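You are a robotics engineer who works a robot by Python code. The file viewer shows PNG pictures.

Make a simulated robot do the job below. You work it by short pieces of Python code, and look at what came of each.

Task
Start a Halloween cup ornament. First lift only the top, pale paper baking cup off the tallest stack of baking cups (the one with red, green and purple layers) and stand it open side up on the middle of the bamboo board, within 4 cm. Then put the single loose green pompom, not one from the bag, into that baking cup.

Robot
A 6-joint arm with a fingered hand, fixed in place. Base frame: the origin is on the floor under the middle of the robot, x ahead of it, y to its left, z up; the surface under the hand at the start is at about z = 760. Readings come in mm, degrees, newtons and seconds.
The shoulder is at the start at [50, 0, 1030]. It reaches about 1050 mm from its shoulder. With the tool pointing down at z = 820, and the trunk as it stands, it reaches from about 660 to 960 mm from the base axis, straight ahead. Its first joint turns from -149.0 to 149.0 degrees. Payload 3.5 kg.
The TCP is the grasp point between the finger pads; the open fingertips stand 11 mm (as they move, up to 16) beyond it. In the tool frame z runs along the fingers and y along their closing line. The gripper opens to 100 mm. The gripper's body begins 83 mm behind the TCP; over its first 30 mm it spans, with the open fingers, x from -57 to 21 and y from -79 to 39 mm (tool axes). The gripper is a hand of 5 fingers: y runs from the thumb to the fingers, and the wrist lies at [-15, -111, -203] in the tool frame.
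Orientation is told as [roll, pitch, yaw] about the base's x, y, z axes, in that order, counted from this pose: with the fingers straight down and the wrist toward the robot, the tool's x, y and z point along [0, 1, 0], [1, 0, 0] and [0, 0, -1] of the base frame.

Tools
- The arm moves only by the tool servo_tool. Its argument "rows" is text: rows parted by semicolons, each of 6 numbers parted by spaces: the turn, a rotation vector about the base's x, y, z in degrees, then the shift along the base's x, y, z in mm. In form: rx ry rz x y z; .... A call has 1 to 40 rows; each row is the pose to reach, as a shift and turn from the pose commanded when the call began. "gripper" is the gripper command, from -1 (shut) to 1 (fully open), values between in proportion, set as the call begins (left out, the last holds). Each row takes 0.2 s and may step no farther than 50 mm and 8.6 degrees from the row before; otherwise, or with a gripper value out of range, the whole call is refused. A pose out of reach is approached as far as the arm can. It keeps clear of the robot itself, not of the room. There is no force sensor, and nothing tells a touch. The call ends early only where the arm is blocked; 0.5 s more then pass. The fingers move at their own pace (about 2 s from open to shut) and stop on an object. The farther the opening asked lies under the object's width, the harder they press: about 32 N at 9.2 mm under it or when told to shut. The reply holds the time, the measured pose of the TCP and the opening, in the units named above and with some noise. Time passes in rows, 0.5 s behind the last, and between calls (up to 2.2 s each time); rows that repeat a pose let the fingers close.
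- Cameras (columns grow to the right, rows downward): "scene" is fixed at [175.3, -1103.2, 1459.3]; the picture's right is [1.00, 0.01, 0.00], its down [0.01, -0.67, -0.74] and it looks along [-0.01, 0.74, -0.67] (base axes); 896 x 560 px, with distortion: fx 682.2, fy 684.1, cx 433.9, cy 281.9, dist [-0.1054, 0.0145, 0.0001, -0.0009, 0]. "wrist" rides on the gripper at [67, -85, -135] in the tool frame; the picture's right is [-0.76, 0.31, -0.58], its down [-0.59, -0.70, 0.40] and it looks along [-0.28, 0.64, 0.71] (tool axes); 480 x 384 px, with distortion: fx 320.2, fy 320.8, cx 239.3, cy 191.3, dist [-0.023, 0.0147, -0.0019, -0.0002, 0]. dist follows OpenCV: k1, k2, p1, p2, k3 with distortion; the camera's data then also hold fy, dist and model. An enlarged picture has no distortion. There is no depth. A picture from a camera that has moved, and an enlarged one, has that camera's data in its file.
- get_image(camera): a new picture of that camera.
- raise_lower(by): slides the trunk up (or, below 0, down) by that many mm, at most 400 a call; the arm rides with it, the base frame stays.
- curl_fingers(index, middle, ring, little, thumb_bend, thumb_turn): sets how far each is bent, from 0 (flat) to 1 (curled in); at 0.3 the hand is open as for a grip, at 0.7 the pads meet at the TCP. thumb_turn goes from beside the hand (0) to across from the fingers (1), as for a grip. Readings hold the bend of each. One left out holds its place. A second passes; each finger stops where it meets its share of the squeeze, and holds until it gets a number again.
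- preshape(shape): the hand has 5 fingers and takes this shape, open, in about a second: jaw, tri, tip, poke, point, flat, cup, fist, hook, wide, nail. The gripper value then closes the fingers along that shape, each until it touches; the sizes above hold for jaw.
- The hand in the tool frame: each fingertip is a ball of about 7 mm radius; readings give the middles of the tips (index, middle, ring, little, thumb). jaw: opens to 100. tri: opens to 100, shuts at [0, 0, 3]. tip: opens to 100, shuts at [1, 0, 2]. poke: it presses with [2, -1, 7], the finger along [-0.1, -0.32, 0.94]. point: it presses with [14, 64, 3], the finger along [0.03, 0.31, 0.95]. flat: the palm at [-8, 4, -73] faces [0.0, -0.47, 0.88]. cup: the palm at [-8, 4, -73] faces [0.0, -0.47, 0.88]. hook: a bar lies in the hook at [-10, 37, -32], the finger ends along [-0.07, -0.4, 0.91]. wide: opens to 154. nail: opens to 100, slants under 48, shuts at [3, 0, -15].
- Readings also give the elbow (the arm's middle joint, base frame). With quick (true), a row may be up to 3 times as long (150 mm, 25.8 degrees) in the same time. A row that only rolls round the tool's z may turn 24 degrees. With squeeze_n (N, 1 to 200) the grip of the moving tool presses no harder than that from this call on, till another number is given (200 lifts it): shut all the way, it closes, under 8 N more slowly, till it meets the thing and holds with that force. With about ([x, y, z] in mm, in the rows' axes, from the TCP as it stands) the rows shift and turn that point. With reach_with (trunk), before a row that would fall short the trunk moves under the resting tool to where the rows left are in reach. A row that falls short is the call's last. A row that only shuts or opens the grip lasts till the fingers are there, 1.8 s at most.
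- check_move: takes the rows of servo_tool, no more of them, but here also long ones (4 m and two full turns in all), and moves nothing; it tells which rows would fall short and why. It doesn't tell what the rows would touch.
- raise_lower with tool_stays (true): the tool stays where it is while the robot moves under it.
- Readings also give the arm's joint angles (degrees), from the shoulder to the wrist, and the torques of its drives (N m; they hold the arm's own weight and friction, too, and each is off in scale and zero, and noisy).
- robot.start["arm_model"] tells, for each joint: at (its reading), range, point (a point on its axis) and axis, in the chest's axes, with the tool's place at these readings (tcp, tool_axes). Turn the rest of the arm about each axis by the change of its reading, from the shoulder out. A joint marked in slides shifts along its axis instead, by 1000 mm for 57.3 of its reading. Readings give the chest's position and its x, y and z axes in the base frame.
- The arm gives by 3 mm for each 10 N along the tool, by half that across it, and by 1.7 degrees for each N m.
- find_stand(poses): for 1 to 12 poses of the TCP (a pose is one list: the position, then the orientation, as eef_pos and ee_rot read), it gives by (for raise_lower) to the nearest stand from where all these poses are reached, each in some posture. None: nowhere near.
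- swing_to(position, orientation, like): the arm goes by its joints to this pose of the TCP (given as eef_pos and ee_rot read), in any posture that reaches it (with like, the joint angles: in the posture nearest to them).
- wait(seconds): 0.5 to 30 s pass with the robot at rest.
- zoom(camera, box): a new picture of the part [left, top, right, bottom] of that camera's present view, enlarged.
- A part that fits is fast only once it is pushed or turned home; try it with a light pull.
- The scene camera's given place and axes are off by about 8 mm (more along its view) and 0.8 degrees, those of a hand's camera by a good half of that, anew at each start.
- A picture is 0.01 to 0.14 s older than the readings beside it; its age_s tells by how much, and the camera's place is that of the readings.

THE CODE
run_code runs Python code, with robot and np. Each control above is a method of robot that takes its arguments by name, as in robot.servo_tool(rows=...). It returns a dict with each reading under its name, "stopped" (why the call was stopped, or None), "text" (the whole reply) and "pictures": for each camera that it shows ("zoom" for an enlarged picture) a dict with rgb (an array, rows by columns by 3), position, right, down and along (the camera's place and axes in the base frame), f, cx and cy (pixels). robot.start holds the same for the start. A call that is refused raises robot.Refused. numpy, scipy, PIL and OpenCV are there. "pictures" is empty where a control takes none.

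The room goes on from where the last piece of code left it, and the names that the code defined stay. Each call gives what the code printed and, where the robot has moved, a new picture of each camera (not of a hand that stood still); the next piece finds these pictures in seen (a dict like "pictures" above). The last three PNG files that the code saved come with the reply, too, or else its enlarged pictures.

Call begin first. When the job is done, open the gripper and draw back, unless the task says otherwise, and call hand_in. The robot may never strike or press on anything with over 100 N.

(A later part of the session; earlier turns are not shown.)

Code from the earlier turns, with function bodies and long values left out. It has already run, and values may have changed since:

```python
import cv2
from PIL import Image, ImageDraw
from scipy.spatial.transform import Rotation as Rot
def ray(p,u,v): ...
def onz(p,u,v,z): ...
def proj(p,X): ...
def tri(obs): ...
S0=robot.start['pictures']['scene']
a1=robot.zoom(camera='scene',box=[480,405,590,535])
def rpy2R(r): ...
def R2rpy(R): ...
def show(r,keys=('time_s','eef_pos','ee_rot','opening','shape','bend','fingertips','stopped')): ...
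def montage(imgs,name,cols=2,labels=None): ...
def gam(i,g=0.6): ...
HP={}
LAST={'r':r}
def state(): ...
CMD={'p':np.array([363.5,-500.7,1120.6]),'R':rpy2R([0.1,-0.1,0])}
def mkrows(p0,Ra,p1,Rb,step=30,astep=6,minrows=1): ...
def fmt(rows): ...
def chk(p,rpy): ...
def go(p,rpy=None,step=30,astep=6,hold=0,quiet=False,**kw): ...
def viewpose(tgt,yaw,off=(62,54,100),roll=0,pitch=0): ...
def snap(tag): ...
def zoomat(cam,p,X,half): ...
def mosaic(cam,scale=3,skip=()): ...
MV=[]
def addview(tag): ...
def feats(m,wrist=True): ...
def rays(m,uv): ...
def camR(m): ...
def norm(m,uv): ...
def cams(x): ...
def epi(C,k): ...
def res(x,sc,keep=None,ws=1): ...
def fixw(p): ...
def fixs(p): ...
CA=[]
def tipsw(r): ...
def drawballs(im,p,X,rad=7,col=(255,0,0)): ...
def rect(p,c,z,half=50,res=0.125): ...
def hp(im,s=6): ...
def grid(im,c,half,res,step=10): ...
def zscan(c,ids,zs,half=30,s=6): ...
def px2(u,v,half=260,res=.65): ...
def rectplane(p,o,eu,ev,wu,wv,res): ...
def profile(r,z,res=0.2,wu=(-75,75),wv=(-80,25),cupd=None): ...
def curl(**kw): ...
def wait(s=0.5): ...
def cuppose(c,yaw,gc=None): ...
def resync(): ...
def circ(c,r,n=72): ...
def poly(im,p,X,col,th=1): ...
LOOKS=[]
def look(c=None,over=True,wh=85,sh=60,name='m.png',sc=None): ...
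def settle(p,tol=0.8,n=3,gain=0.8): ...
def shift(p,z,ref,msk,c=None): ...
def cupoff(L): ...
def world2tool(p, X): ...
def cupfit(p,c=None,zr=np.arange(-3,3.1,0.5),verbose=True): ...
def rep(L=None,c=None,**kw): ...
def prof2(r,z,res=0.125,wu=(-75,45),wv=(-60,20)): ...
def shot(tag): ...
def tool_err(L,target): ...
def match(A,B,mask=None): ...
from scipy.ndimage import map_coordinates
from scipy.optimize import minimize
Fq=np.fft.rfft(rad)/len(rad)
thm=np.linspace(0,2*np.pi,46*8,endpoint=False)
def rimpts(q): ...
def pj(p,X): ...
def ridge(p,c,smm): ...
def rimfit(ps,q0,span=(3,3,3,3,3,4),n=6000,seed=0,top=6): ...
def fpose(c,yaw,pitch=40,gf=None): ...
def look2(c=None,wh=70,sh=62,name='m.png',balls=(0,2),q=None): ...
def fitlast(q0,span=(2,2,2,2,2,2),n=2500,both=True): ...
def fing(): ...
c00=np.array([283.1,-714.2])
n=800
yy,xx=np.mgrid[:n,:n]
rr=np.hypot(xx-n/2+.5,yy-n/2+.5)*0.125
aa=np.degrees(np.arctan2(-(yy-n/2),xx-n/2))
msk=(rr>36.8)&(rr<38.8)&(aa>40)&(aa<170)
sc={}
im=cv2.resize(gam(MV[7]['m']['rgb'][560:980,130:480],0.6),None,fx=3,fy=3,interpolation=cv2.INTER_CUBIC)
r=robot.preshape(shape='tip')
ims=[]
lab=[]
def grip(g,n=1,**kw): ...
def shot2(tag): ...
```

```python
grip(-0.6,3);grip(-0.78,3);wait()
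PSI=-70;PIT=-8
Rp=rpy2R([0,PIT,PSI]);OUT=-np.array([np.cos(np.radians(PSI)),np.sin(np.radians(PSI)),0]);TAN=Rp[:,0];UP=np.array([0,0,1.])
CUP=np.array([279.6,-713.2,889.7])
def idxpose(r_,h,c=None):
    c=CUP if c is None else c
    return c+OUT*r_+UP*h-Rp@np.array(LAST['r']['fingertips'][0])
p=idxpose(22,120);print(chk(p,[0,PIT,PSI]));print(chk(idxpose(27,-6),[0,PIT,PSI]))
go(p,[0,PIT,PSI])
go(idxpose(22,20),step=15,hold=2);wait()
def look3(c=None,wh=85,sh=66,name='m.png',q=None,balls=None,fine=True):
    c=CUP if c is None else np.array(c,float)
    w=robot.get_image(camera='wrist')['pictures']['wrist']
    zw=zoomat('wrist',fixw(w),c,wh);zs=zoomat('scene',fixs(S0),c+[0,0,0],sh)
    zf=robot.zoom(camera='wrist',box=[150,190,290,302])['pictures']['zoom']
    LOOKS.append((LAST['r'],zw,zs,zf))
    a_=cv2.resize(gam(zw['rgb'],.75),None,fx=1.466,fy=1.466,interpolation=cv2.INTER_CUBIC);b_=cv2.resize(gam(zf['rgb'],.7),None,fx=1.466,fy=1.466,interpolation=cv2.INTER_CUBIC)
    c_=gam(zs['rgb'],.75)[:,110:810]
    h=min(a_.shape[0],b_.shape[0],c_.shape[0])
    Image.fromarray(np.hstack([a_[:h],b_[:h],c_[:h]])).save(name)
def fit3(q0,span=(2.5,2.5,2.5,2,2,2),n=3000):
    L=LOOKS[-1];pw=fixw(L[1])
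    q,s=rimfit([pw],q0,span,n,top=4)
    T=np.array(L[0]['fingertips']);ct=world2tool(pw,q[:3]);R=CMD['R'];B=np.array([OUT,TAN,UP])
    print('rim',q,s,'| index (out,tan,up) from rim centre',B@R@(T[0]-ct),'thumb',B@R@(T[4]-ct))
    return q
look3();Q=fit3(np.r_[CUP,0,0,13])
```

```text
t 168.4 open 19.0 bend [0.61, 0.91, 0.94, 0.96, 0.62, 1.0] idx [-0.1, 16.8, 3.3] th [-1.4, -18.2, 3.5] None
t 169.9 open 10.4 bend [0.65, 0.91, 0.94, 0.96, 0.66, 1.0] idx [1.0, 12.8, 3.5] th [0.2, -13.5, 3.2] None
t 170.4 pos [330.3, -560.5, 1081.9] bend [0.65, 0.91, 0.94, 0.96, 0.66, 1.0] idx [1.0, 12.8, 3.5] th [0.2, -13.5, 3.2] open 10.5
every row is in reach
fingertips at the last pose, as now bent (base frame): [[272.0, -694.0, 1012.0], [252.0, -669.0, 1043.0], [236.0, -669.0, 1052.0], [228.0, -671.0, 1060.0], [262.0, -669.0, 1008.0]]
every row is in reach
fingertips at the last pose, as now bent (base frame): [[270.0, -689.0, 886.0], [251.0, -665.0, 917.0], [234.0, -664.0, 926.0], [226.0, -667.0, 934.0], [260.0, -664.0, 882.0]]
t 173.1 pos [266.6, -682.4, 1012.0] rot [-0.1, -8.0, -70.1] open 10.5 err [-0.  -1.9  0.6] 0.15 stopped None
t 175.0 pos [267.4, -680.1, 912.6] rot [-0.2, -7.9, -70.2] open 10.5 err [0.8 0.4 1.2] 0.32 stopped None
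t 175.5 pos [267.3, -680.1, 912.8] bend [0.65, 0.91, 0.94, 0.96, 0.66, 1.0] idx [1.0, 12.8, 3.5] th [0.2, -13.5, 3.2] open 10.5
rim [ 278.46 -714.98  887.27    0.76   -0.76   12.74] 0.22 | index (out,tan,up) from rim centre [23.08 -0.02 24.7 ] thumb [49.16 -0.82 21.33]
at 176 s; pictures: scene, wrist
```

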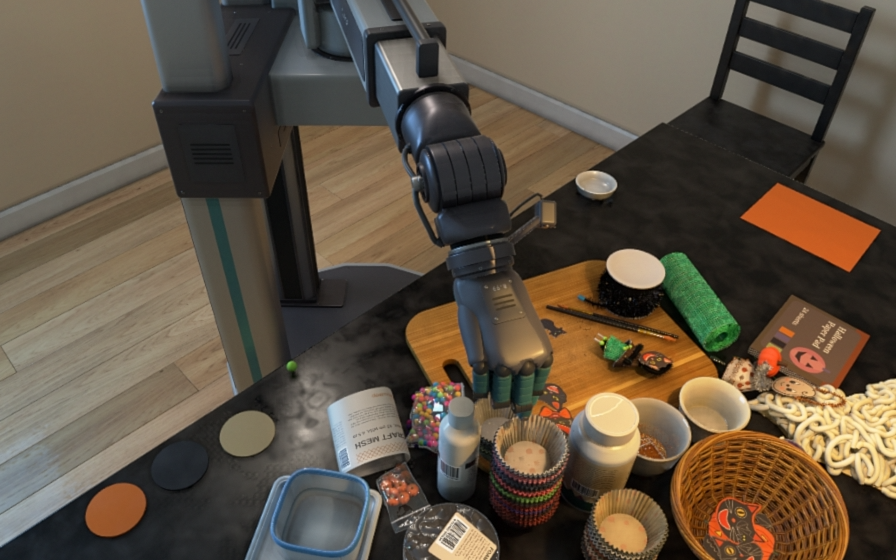

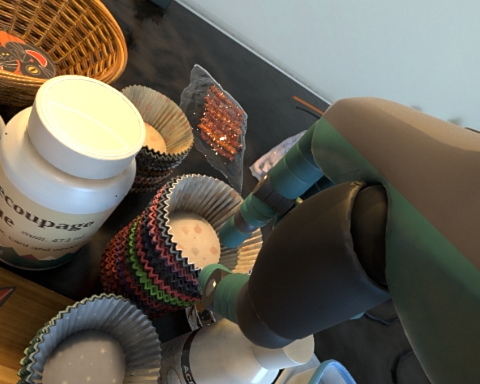

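View /workdir/runs/start0/m.png

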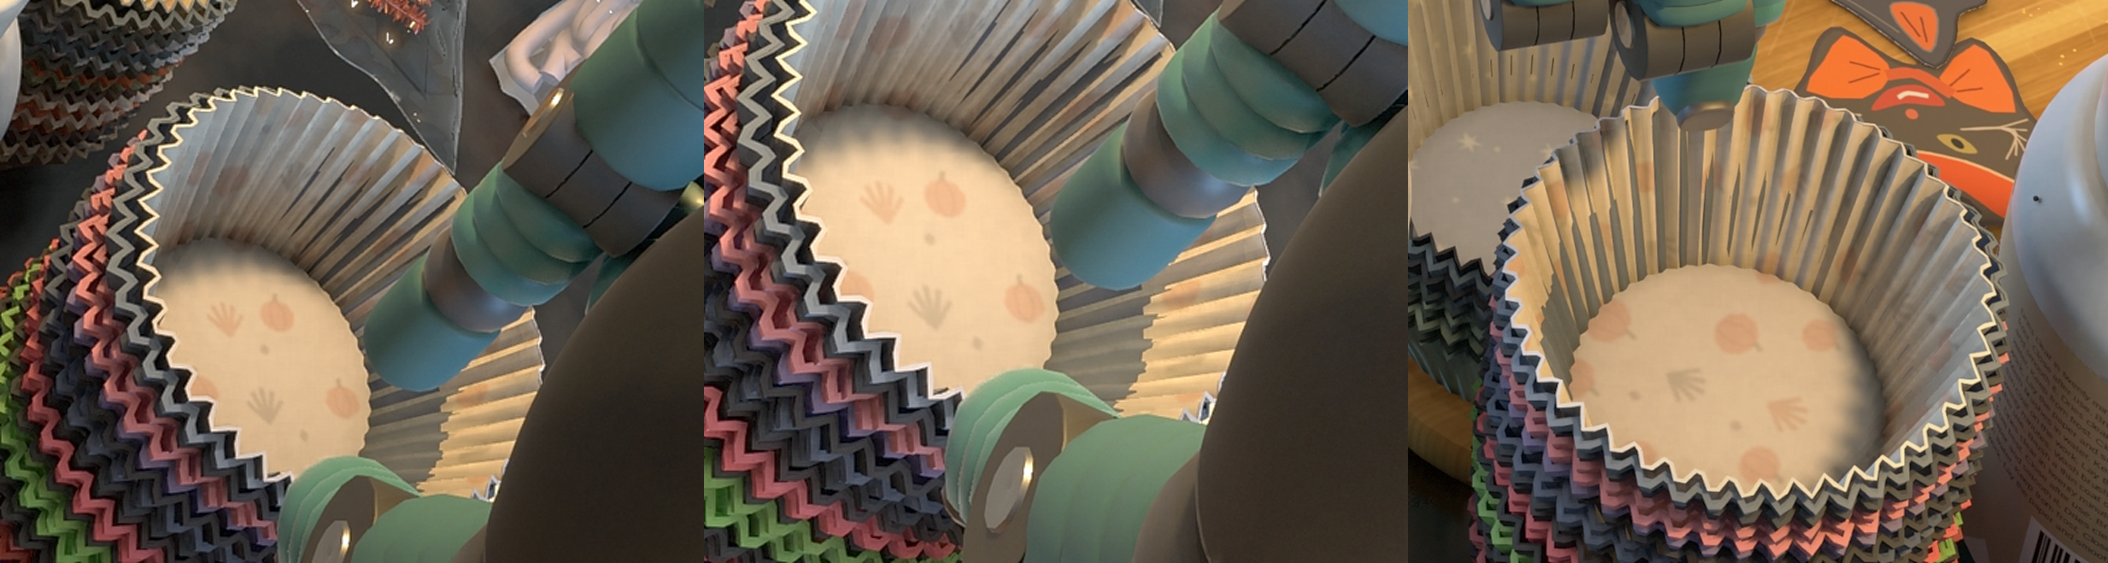

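```python
ps=[CA[i] for i in range(9)]+[fixs(a1['pictures']['zoom'])]
Rg=[ridge(p,[283,-714,890],0.15) for p in ps]
def mkrim(y):
    r=y[0]+y[1]*(2/np.pi)*np.arcsin(np.cos(46*thm+y[2]))+sum(y[3+2*i]*np.cos(k*thm)+y[4+2*i]*np.sin(k*thm) for i,k in enumerate((2,3,4,5,6,7)))
    z=sum(y[15+2*i]*np.cos(k*thm)+y[16+2*i]*np.sin(k*thm) for i,k in enumerate((2,3,4,5)))
    return np.c_[r*np.cos(thm),r*np.sin(thm),z]
def sc_all(v):
    X=mkrim(v[5:])@Rot.from_rotvec([v[3],v[4],0],degrees=True).as_matrix().T+v[:3];s=0
    for p,r in zip(ps,Rg):
        u,w=pj(p,X);s+=map_coordinates(r,[w,u],order=1,cval=0).mean()
    return -s/len(ps)
y0=np.r_[35.2,0.95,0.03,np.ravel([[2*Fq[k].real*.8,-2*Fq[k].imag*.8] for k in (2,3,4,5)]),np.zeros(4),np.zeros(8)]
v0=np.r_[282.94,-714.25,889.93,0.28,0.18,y0];print(sc_all(v0))
o=minimize(sc_all,v0,method='BFGS',options=dict(eps=0.02,maxiter=80));print(o.fun,o.x)
RIM=mkrim(o.x[5:]);VR=o.x
for i in (1,2,3,7): print(rimfit([CA[i]],np.r_[VR[:5],0],(1,1,1,1,1,1),500,top=2))
print(rimfit([ps[-1]],np.r_[VR[:5],0],(1,1,1,1,1,1),500,top=2))
Q=fit3(np.r_[CUP,0,0,13])
print(rimfit([fixs(LOOKS[-1][2])],np.r_[CUP,0,0,13],(2,2,2,2,2,2),2500,top=3))
print(rimfit([fixs(LOOKS[-1][2]),fixw(LOOKS[-1][1])],np.r_[CUP,0,0,13],(2,2,2,2,2,2),2500,top=3))
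```

```text
-0.26712853
-0.30423325 [ 282.86 -714.3   890.19    0.28    0.1    34.98    0.92    0.16    0.31
    0.2    -0.01   -0.05    0.01   -0.03    0.12   -0.18   -0.05   -0.02
   -0.04   -0.02    0.08    0.27    0.02   -0.05   -0.3     0.11    0.18
   -0.22]
(array([ 282.74, -714.48,  889.8 ,   -0.05,    0.52,    0.04]), 0.297)
(array([ 282.95, -714.11,  890.49,    0.51,    0.1 ,    0.05]), 0.345)
(array([ 282.78, -714.02,  890.61,    0.59,    0.16,    0.11]), 0.346)
(array([ 282.94, -714.16,  890.38,    0.75,   -0.29,    0.04]), 0.323)
(array([ 283.11, -712.87,  888.37,   -0.22,   -0.45,    0.08]), 0.251)
rim [ 278.55 -714.18  888.32    0.4    -0.18   12.9 ] 0.231 | index (out,tan,up) from rim centre [22.35 -0.36 23.64] thumb [48.44 -1.16 20.28]
(array([ 280.88, -708.82,  883.96,    0.47,   -0.35,   13.01]), 0.231)
(array([ 279.59, -712.4 ,  890.33,    1.82,    1.15,   13.51]), 0.171)
at 176 s; pictures: none, as the robot has not moved
```

```python
def look3(c=None,wh=85,sh=66,name='m.png'):
    c=CUP if c is None else np.array(c,float)
    w=robot.get_image(camera='wrist')['pictures']['wrist']
    zw=zoomat('wrist',fixw(w),c,wh);zs=zoomat('scene',fixs(S0),c+[0,0,0],sh)
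    zf=robot.zoom(camera='wrist',box=[170,190,290,286])['pictures']['zoom']
    LOOKS.append((LAST['r'],zw,zs,zf))
    a_=cv2.resize(gam(zw['rgb'],.75),None,fx=1.466,fy=1.466,interpolation=cv2.INTER_CUBIC)[:,:620];b_=cv2.resize(gam(zf['rgb'],.7),None,fx=1.466,fy=1.466,interpolation=cv2.INTER_CUBIC)[:,:640]
    c_=gam(zs['rgb'],.75)[:,130:790]
    h=min(a_.shape[0],b_.shape[0],c_.shape[0])
    Image.fromarray(np.hstack([a_[:h],b_[:h],c_[:h]])).save(name)
def rel(out=0,tan=0,up=0,**kw): return go(CMD['p']+OUT*out+TAN*tan+UP*up,**kw)
rel(out=1.0,up=-29.6,step=4,hold=2);wait()
look3();Q=fit3(Q)
```

```text
t 177.7 pos [265.0, -680.0, 883.7] rot [-0.2, -7.9, -70.2] open 10.5 err [-1.3 -0.4  1.9] 0.32 stopped None
t 178.2 pos [265.0, -680.0, 883.8] bend [0.65, 0.91, 0.94, 0.96, 0.66, 1.0] idx [1.0, 12.8, 3.5] th [0.2, -13.5, 3.2] open 10.5
rim [ 280.16 -712.67  888.14    0.64   -0.49   12.87] 0.176 | index (out,tan,up) from rim centre [23.74 -0.58 -7.  ] thumb [ 49.82  -1.38 -10.37]
at 178 s; pictures: scene, wrist, m.png
```

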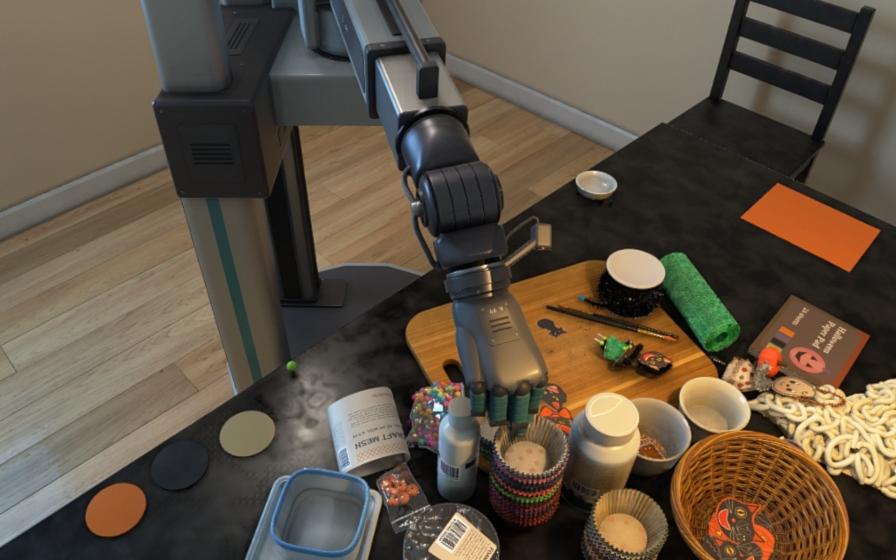

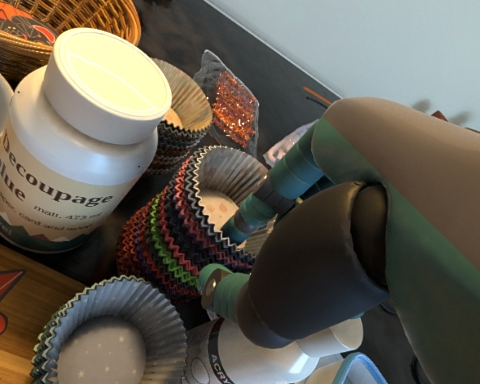

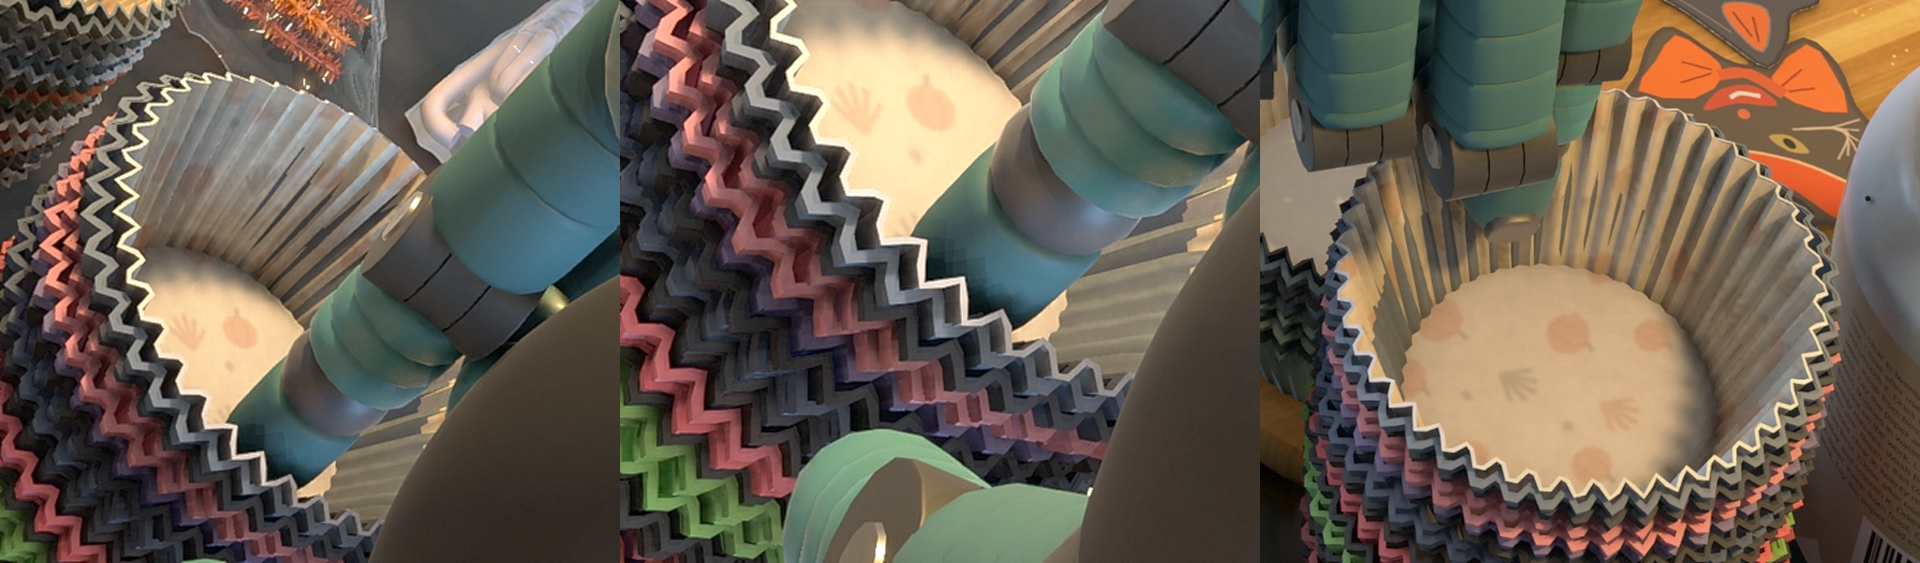

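```python
rel(out=4.0,step=1.5,hold=1)
look3(name='m0.png');Q=fit3(Q+np.r_[OUT*2,0,0,0],span=(3,3,2,3,3,2))
rel(out=3.3,up=8,step=1.5,hold=0)
look3(name='m1.png');Q1=fit3(Q+np.r_[OUT*2+UP*3,0,0,0],span=(4,4,5,6,6,3),n=8000)
```

```text
t 179.1 pos [265.2, -677.0, 884.0] rot [-0.2, -7.9, -70.2] open 10.5 err [ 0.3 -1.2  2.2] 0.32 stopped None
rim [ 279.06 -708.74  891.12    0.42   -0.8    10.52] 0.172 | index (out,tan,up) from rim centre [21.98 -0.62 -8.31] thumb [ 48.07  -1.42 -11.68]
t 180.6 pos [264.2, -673.9, 891.0] rot [-0.2, -7.9, -70.2] open 10.5 err [ 0.4 -1.2  1.2] 0.32 stopped None
rim [ 279.4  -709.45  889.62    0.82   -0.17   10.05] 0.188 | index (out,tan,up) from rim centre [25.41 -1.09 -0.83] thumb [51.49 -1.89 -4.19]
at 181 s; pictures: scene, wrist, m0.png, m1.png
```

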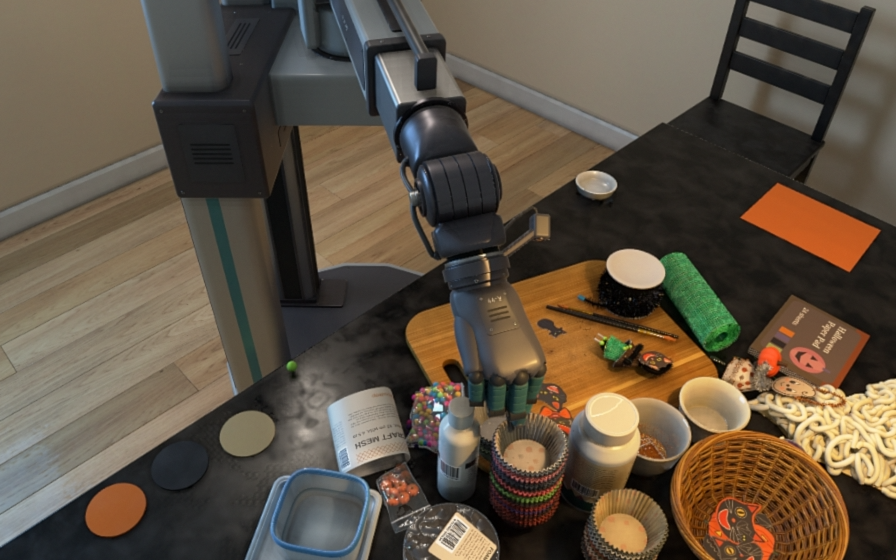

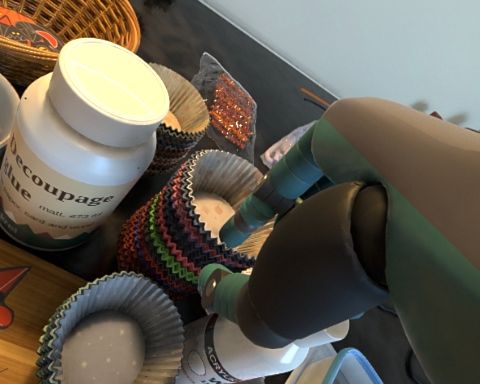

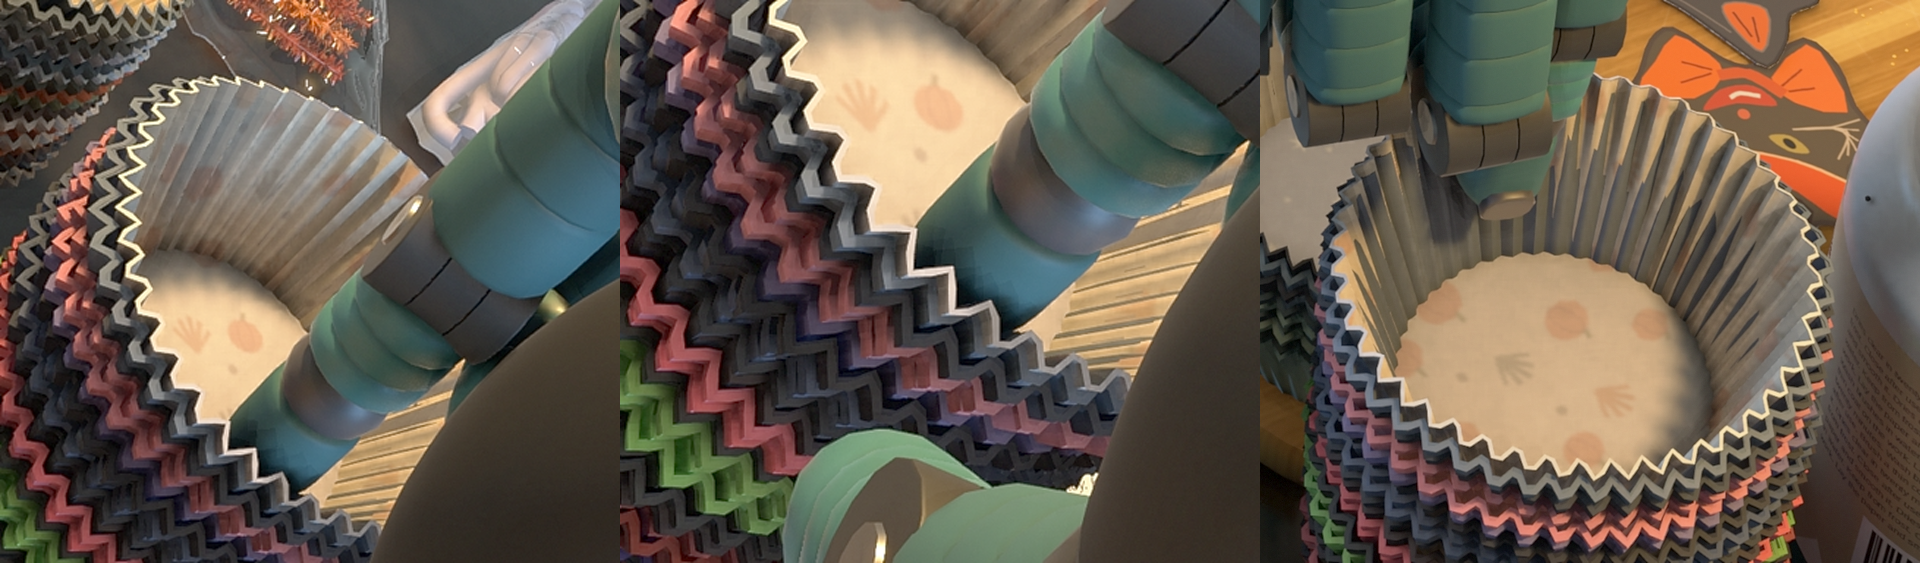

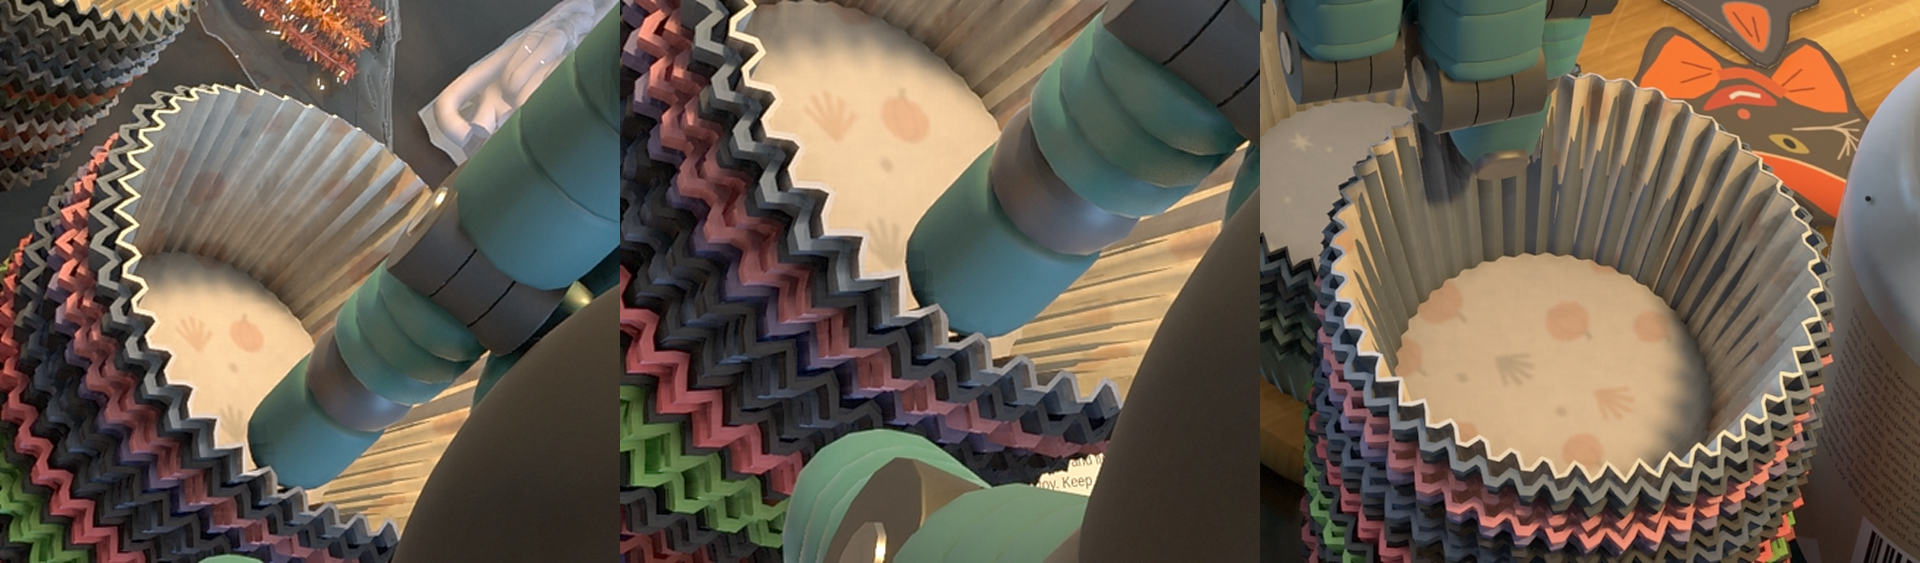

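```python
rel(out=-4.5,step=2.5);rel(up=-10,step=3,hold=1)
look3(name='m0.png');Q=fit3(Q1,span=(2,2,2,2,2,2))
rel(out=9.5,up=9,step=1.7,hold=0)
look3(name='m1.png');Q1=fit3(Q+np.r_[OUT*5+UP*3,0,0,0],span=(4,4,5,6,6,3),n=8000)
```

```text
t 181.3 pos [265.8, -677.8, 890.4] rot [-0.2, -7.9, -70.2] open 10.5 err [ 0.5 -0.9  0.6] 0.32 stopped None
t 182.4 pos [264.4, -676.8, 880.7] rot [-0.2, -7.9, -70.2] open 10.5 err [-0.9  0.1  0.9] 0.32 stopped None
rim [ 279.22 -707.37  891.72    0.5    -0.34    9.87] 0.168 | index (out,tan,up) from rim centre [ 21.08  -1.42 -11.26] thumb [ 47.16  -2.22 -14.62]
t 184.4 pos [262.5, -668.9, 891.1] rot [-0.2, -7.9, -70.2] open 10.5 err [ 0.4 -0.9  2.3] 0.32 stopped None
rim [ 275.49 -703.42  894.32   -4.87    0.03    7.09] 0.181 | index (out,tan,up) from rim centre [24.81 -0.95 -4.81] thumb [50.9  -1.75 -8.17]
at 185 s; pictures: scene, wrist, m0.png, m1.png
```

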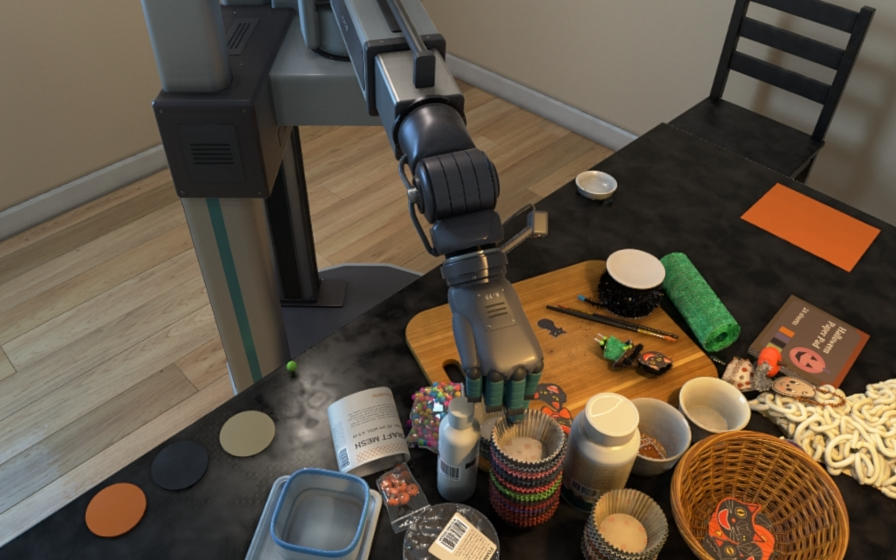

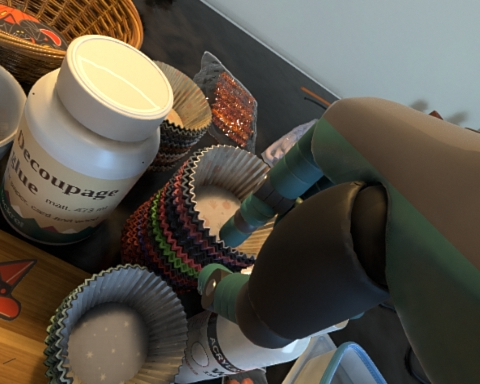

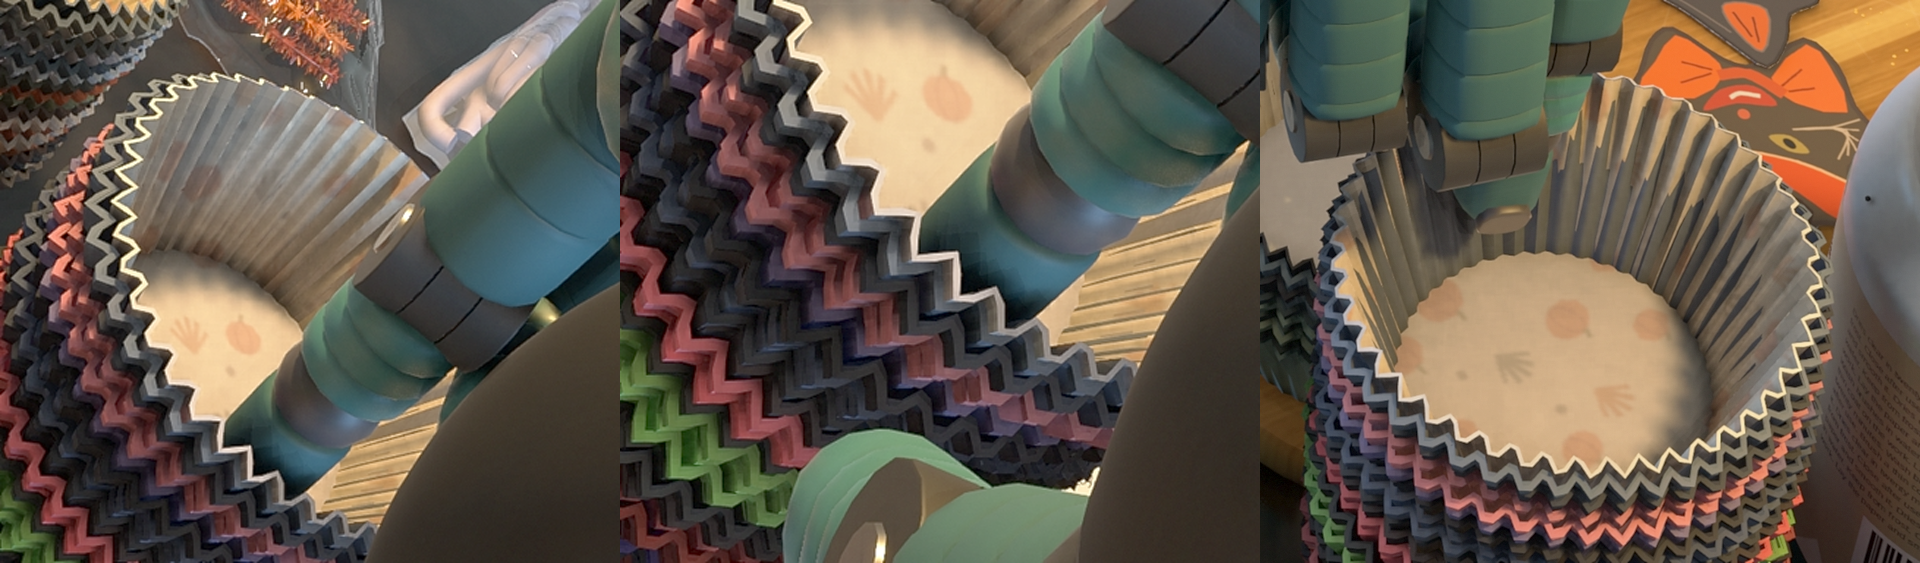

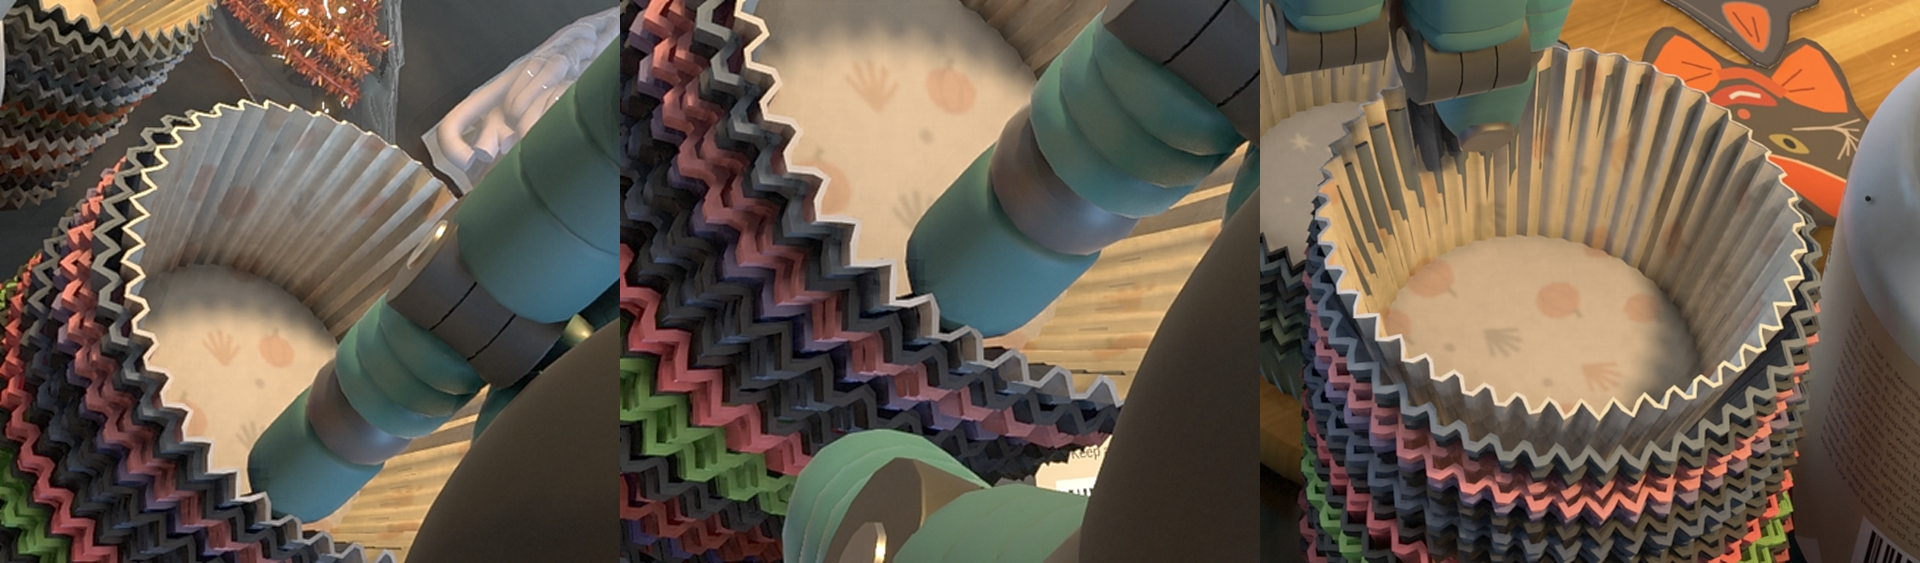

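```python
rel(out=-8,step=2,hold=1);wait(1)
look3(name='m0.png');Q=fit3(Q1+np.r_[-OUT*2,0,0,0],span=(4,4,4,5,5,2),n=6000)
```

```text
t 187.5 pos [265.1, -677.4, 891.7] rot [-0.2, -7.9, -70.2] open 10.5 err [ 0.3 -1.9  2.9] 0.32 stopped None
t 188.5 pos [265.1, -677.4, 891.7] bend [0.65, 0.91, 0.94, 0.96, 0.66, 1.0] idx [1.0, 12.8, 3.5] th [0.2, -13.5, 3.2] open 10.5
rim [ 277.66 -710.51  888.49    0.61   -0.52    7.47] 0.185 | index (out,tan,up) from rim centre [23.72 -0.03  1.11] thumb [49.81 -0.83 -2.25]
at 189 s; pictures: scene, wrist, m0.png
```

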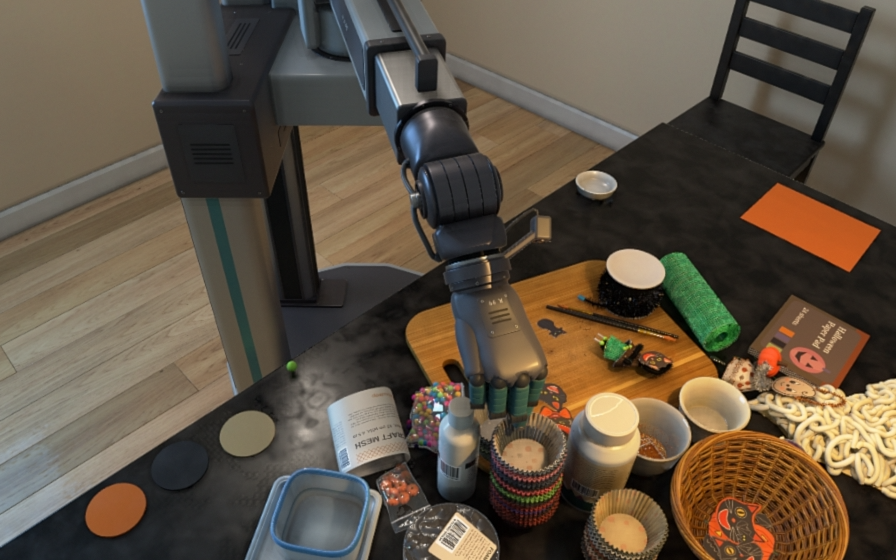

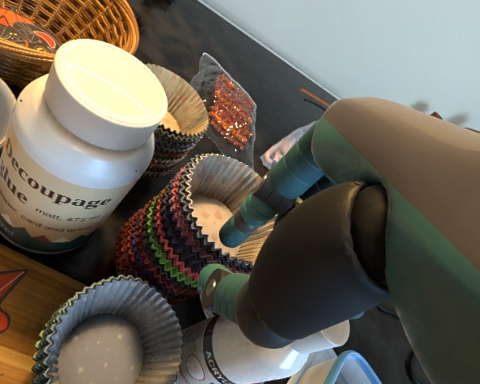

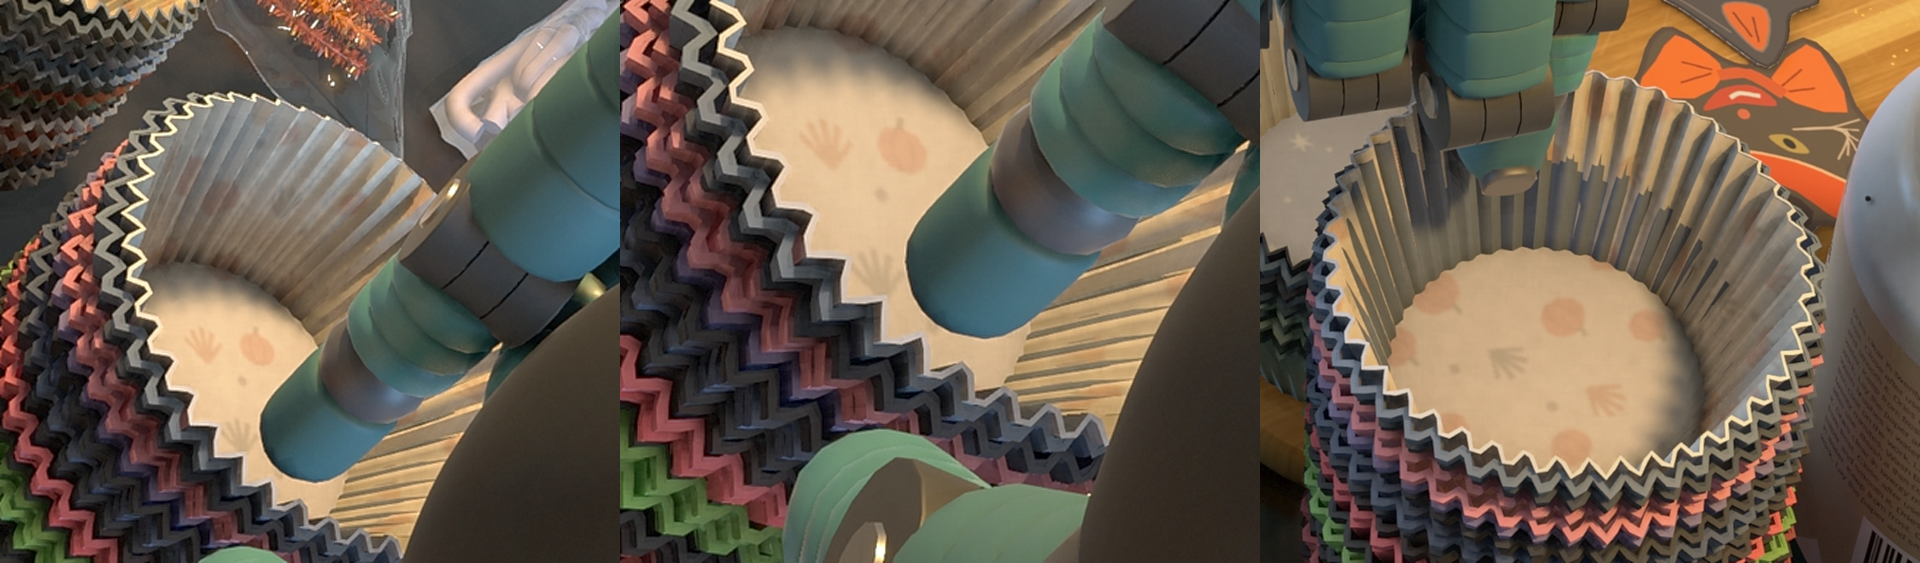

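```python
rel(out=-1,up=22,step=6)
CUP=np.array([278.3,-709.5,889.7])
PSI=-70;PIT=0.7
Rp=rpy2R([0,PIT,PSI]);OUT=-np.array([np.cos(np.radians(PSI)),np.sin(np.radians(PSI)),0]);TAN=Rp[:,0]
go(CUP+[0,0,45],[0,PIT,PSI],step=12,astep=3,hold=1)
grip(0.40,3,squeeze_n=200);wait();print(LAST['r']['fingertips'])
grip(0.64,3);wait()
go(CUP+[0,0,22],step=6,hold=2);wait()
def look4(c=None,wh=95,sh=62,name='m.png'):
    c=CUP if c is None else np.array(c,float)
    w=robot.get_image(camera='wrist')['pictures']['wrist']
    zw=zoomat('wrist',fixw(w),c,wh);zs=zoomat('scene',fixs(S0),c+[0,0,-8],sh)
    LOOKS.append((LAST['r'],zw,zs))
    a_=cv2.resize(gam(zw['rgb'],.75),None,fx=2,fy=2,interpolation=cv2.INTER_CUBIC);c_=cv2.resize(gam(zs['rgb'],.7)[:,110:790],None,fx=1.365,fy=1.365,interpolation=cv2.INTER_CUBIC)
    h=min(a_.shape[0],c_.shape[0])
    Image.fromarray(np.hstack([a_[:h],c_[:h]])).save(name)
look4();Q=fit3(np.r_[CUP,0.5,-0.4,7.5])
```

```text
t 189.6 pos [264.4, -676.6, 912.3] rot [-0.2, -7.9, -70.2] open 10.5 err [-0.8 -0.1  1.5] 0.32 stopped None
t 190.8 pos [277.7, -710.8, 935.4] rot [-0.2, 0.7, -70.2] open 10.5 err [-0.6 -1.3  0.7] 0.28 stopped None
t 192.5 open 73.8 bend [0.43, 0.91, 0.94, 0.96, 0.42, 1.0] idx [0.1, 42.5, 3.5] th [0.3, -42.6, 2.7] None
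t 193.0 pos [277.5, -710.6, 935.4] bend [0.43, 0.91, 0.94, 0.96, 0.42, 1.0] idx [0.1, 42.5, 3.5] th [0.3, -42.6, 2.7] open 73.8
[[0.1, 42.5, 3.5], [-9.6, -11.8, -32.4], [-23.8, -16.3, -40.6], [-33.1, -15.3, -48.7], [0.3, -42.6, 2.7]]
t 194.0 open 82.7 bend [0.37, 0.91, 0.94, 0.96, 0.37, 0.99] idx [0.3, 47.7, 1.8] th [-0.5, -49.2, 2.9] None
t 194.5 pos [277.5, -710.6, 935.4] bend [0.37, 0.91, 0.94, 0.96, 0.37, 0.99] idx [0.3, 47.7, 1.8] th [-0.5, -49.2, 2.9] open 82.7
t 195.8 pos [277.1, -710.3, 912.0] rot [-0.1, 0.6, -70.2] open 82.7 err [-1.2 -0.8  0.3] 0.24 stopped None
t 196.3 pos [277.0, -710.4, 912.2] bend [0.37, 0.91, 0.94, 0.96, 0.37, 0.99] idx [0.3, 47.7, 1.8] th [-0.5, -49.2, 2.9] open 82.7
rim [ 277.76 -709.93  889.49    0.44    0.5     7.49] 0.263 | index (out,tan,up) from rim centre [-47.62  -0.22  20.45] thumb [49.28 -1.02 20.53]
at 196 s; pictures: scene, wrist, m.png
```

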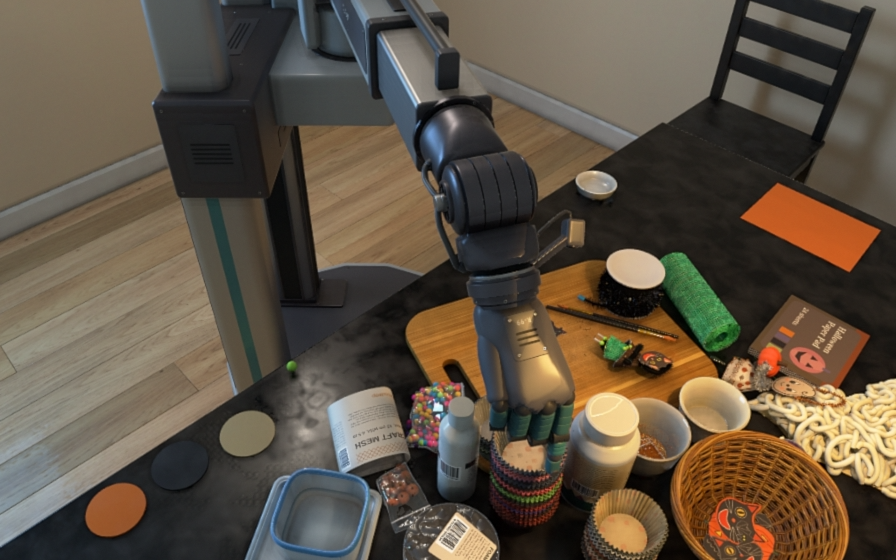

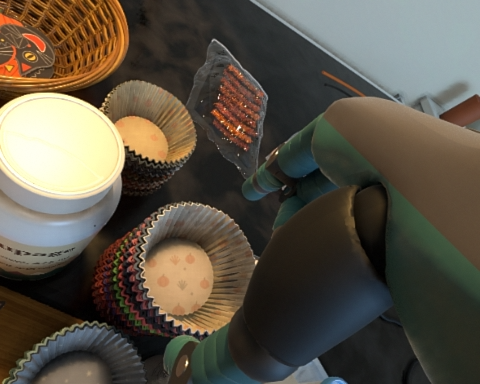

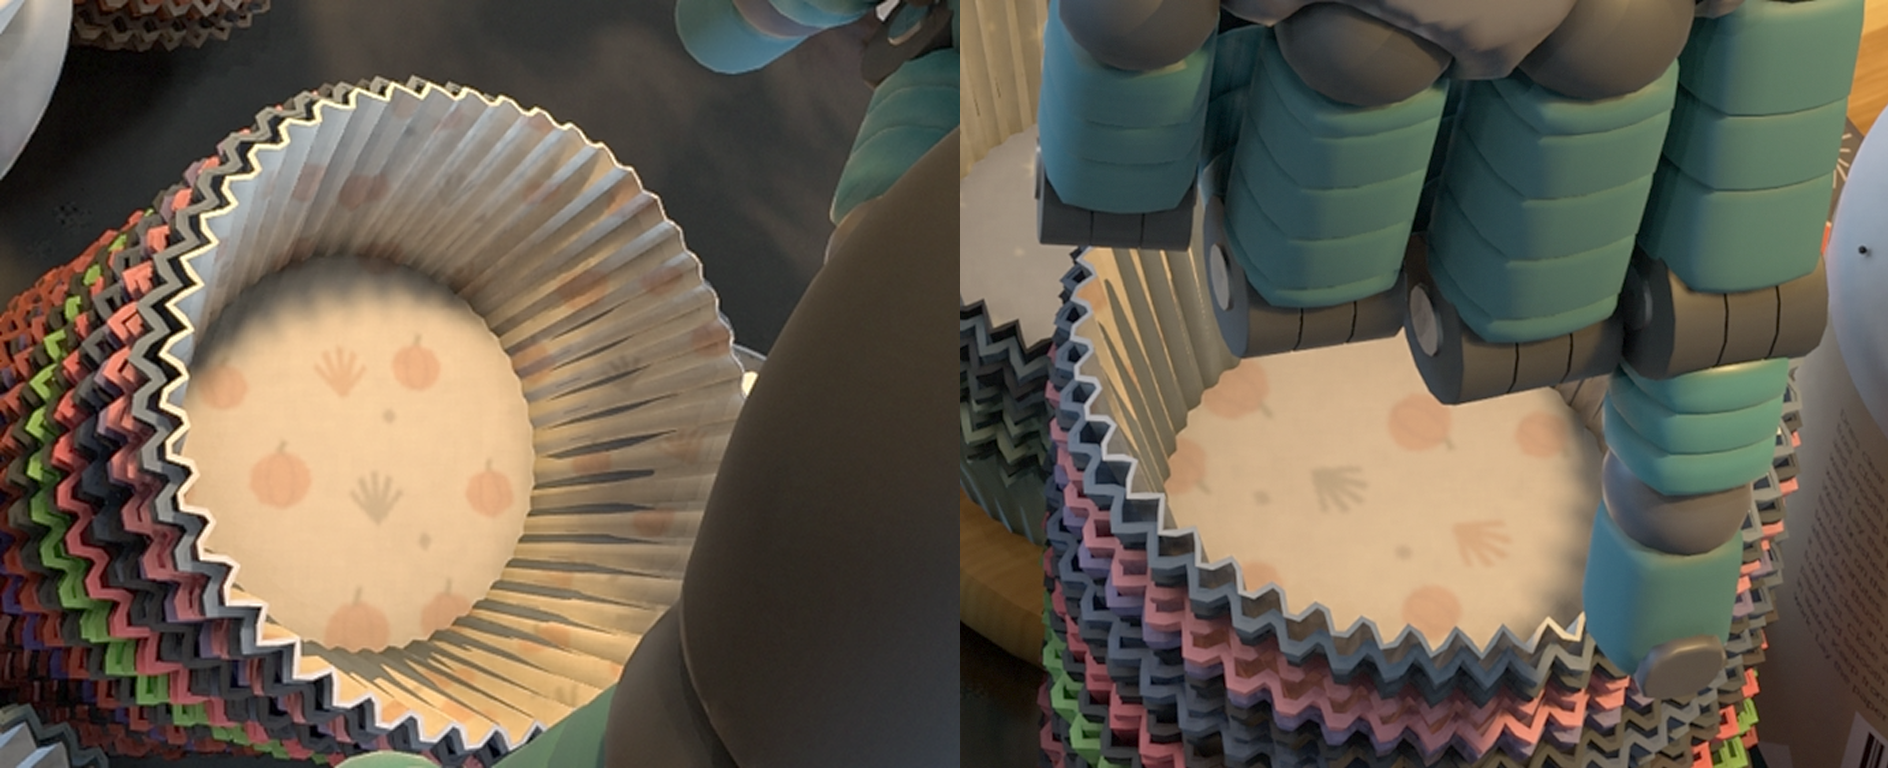

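```python
PIT=0.0
go(CMD['p']+TAN*0.8+UP*-20,[0,PIT,PSI],step=3,hold=2);wait()
look4();Q=fit3(Q,span=(2,2,2,1,1,1))
```

```text
t 198.2 pos [279.2, -709.2, 892.9] rot [-0.3, 0.2, -70.1] open 82.7 err [0.1 0.  1.2] 0.37 stopped None
t 198.7 pos [279.2, -709.3, 893.0] bend [0.37, 0.91, 0.94, 0.96, 0.37, 0.99] idx [0.3, 47.7, 1.8] th [-0.5, -49.2, 2.9] open 82.7
rim [ 276.94 -708.51  890.06    0.43    0.68    7.23] 0.217 | index (out,tan,up) from rim centre [-48.09   1.46   1.56] thumb [48.81  0.66  0.46]
at 199 s; pictures: scene, wrist, m.png
```

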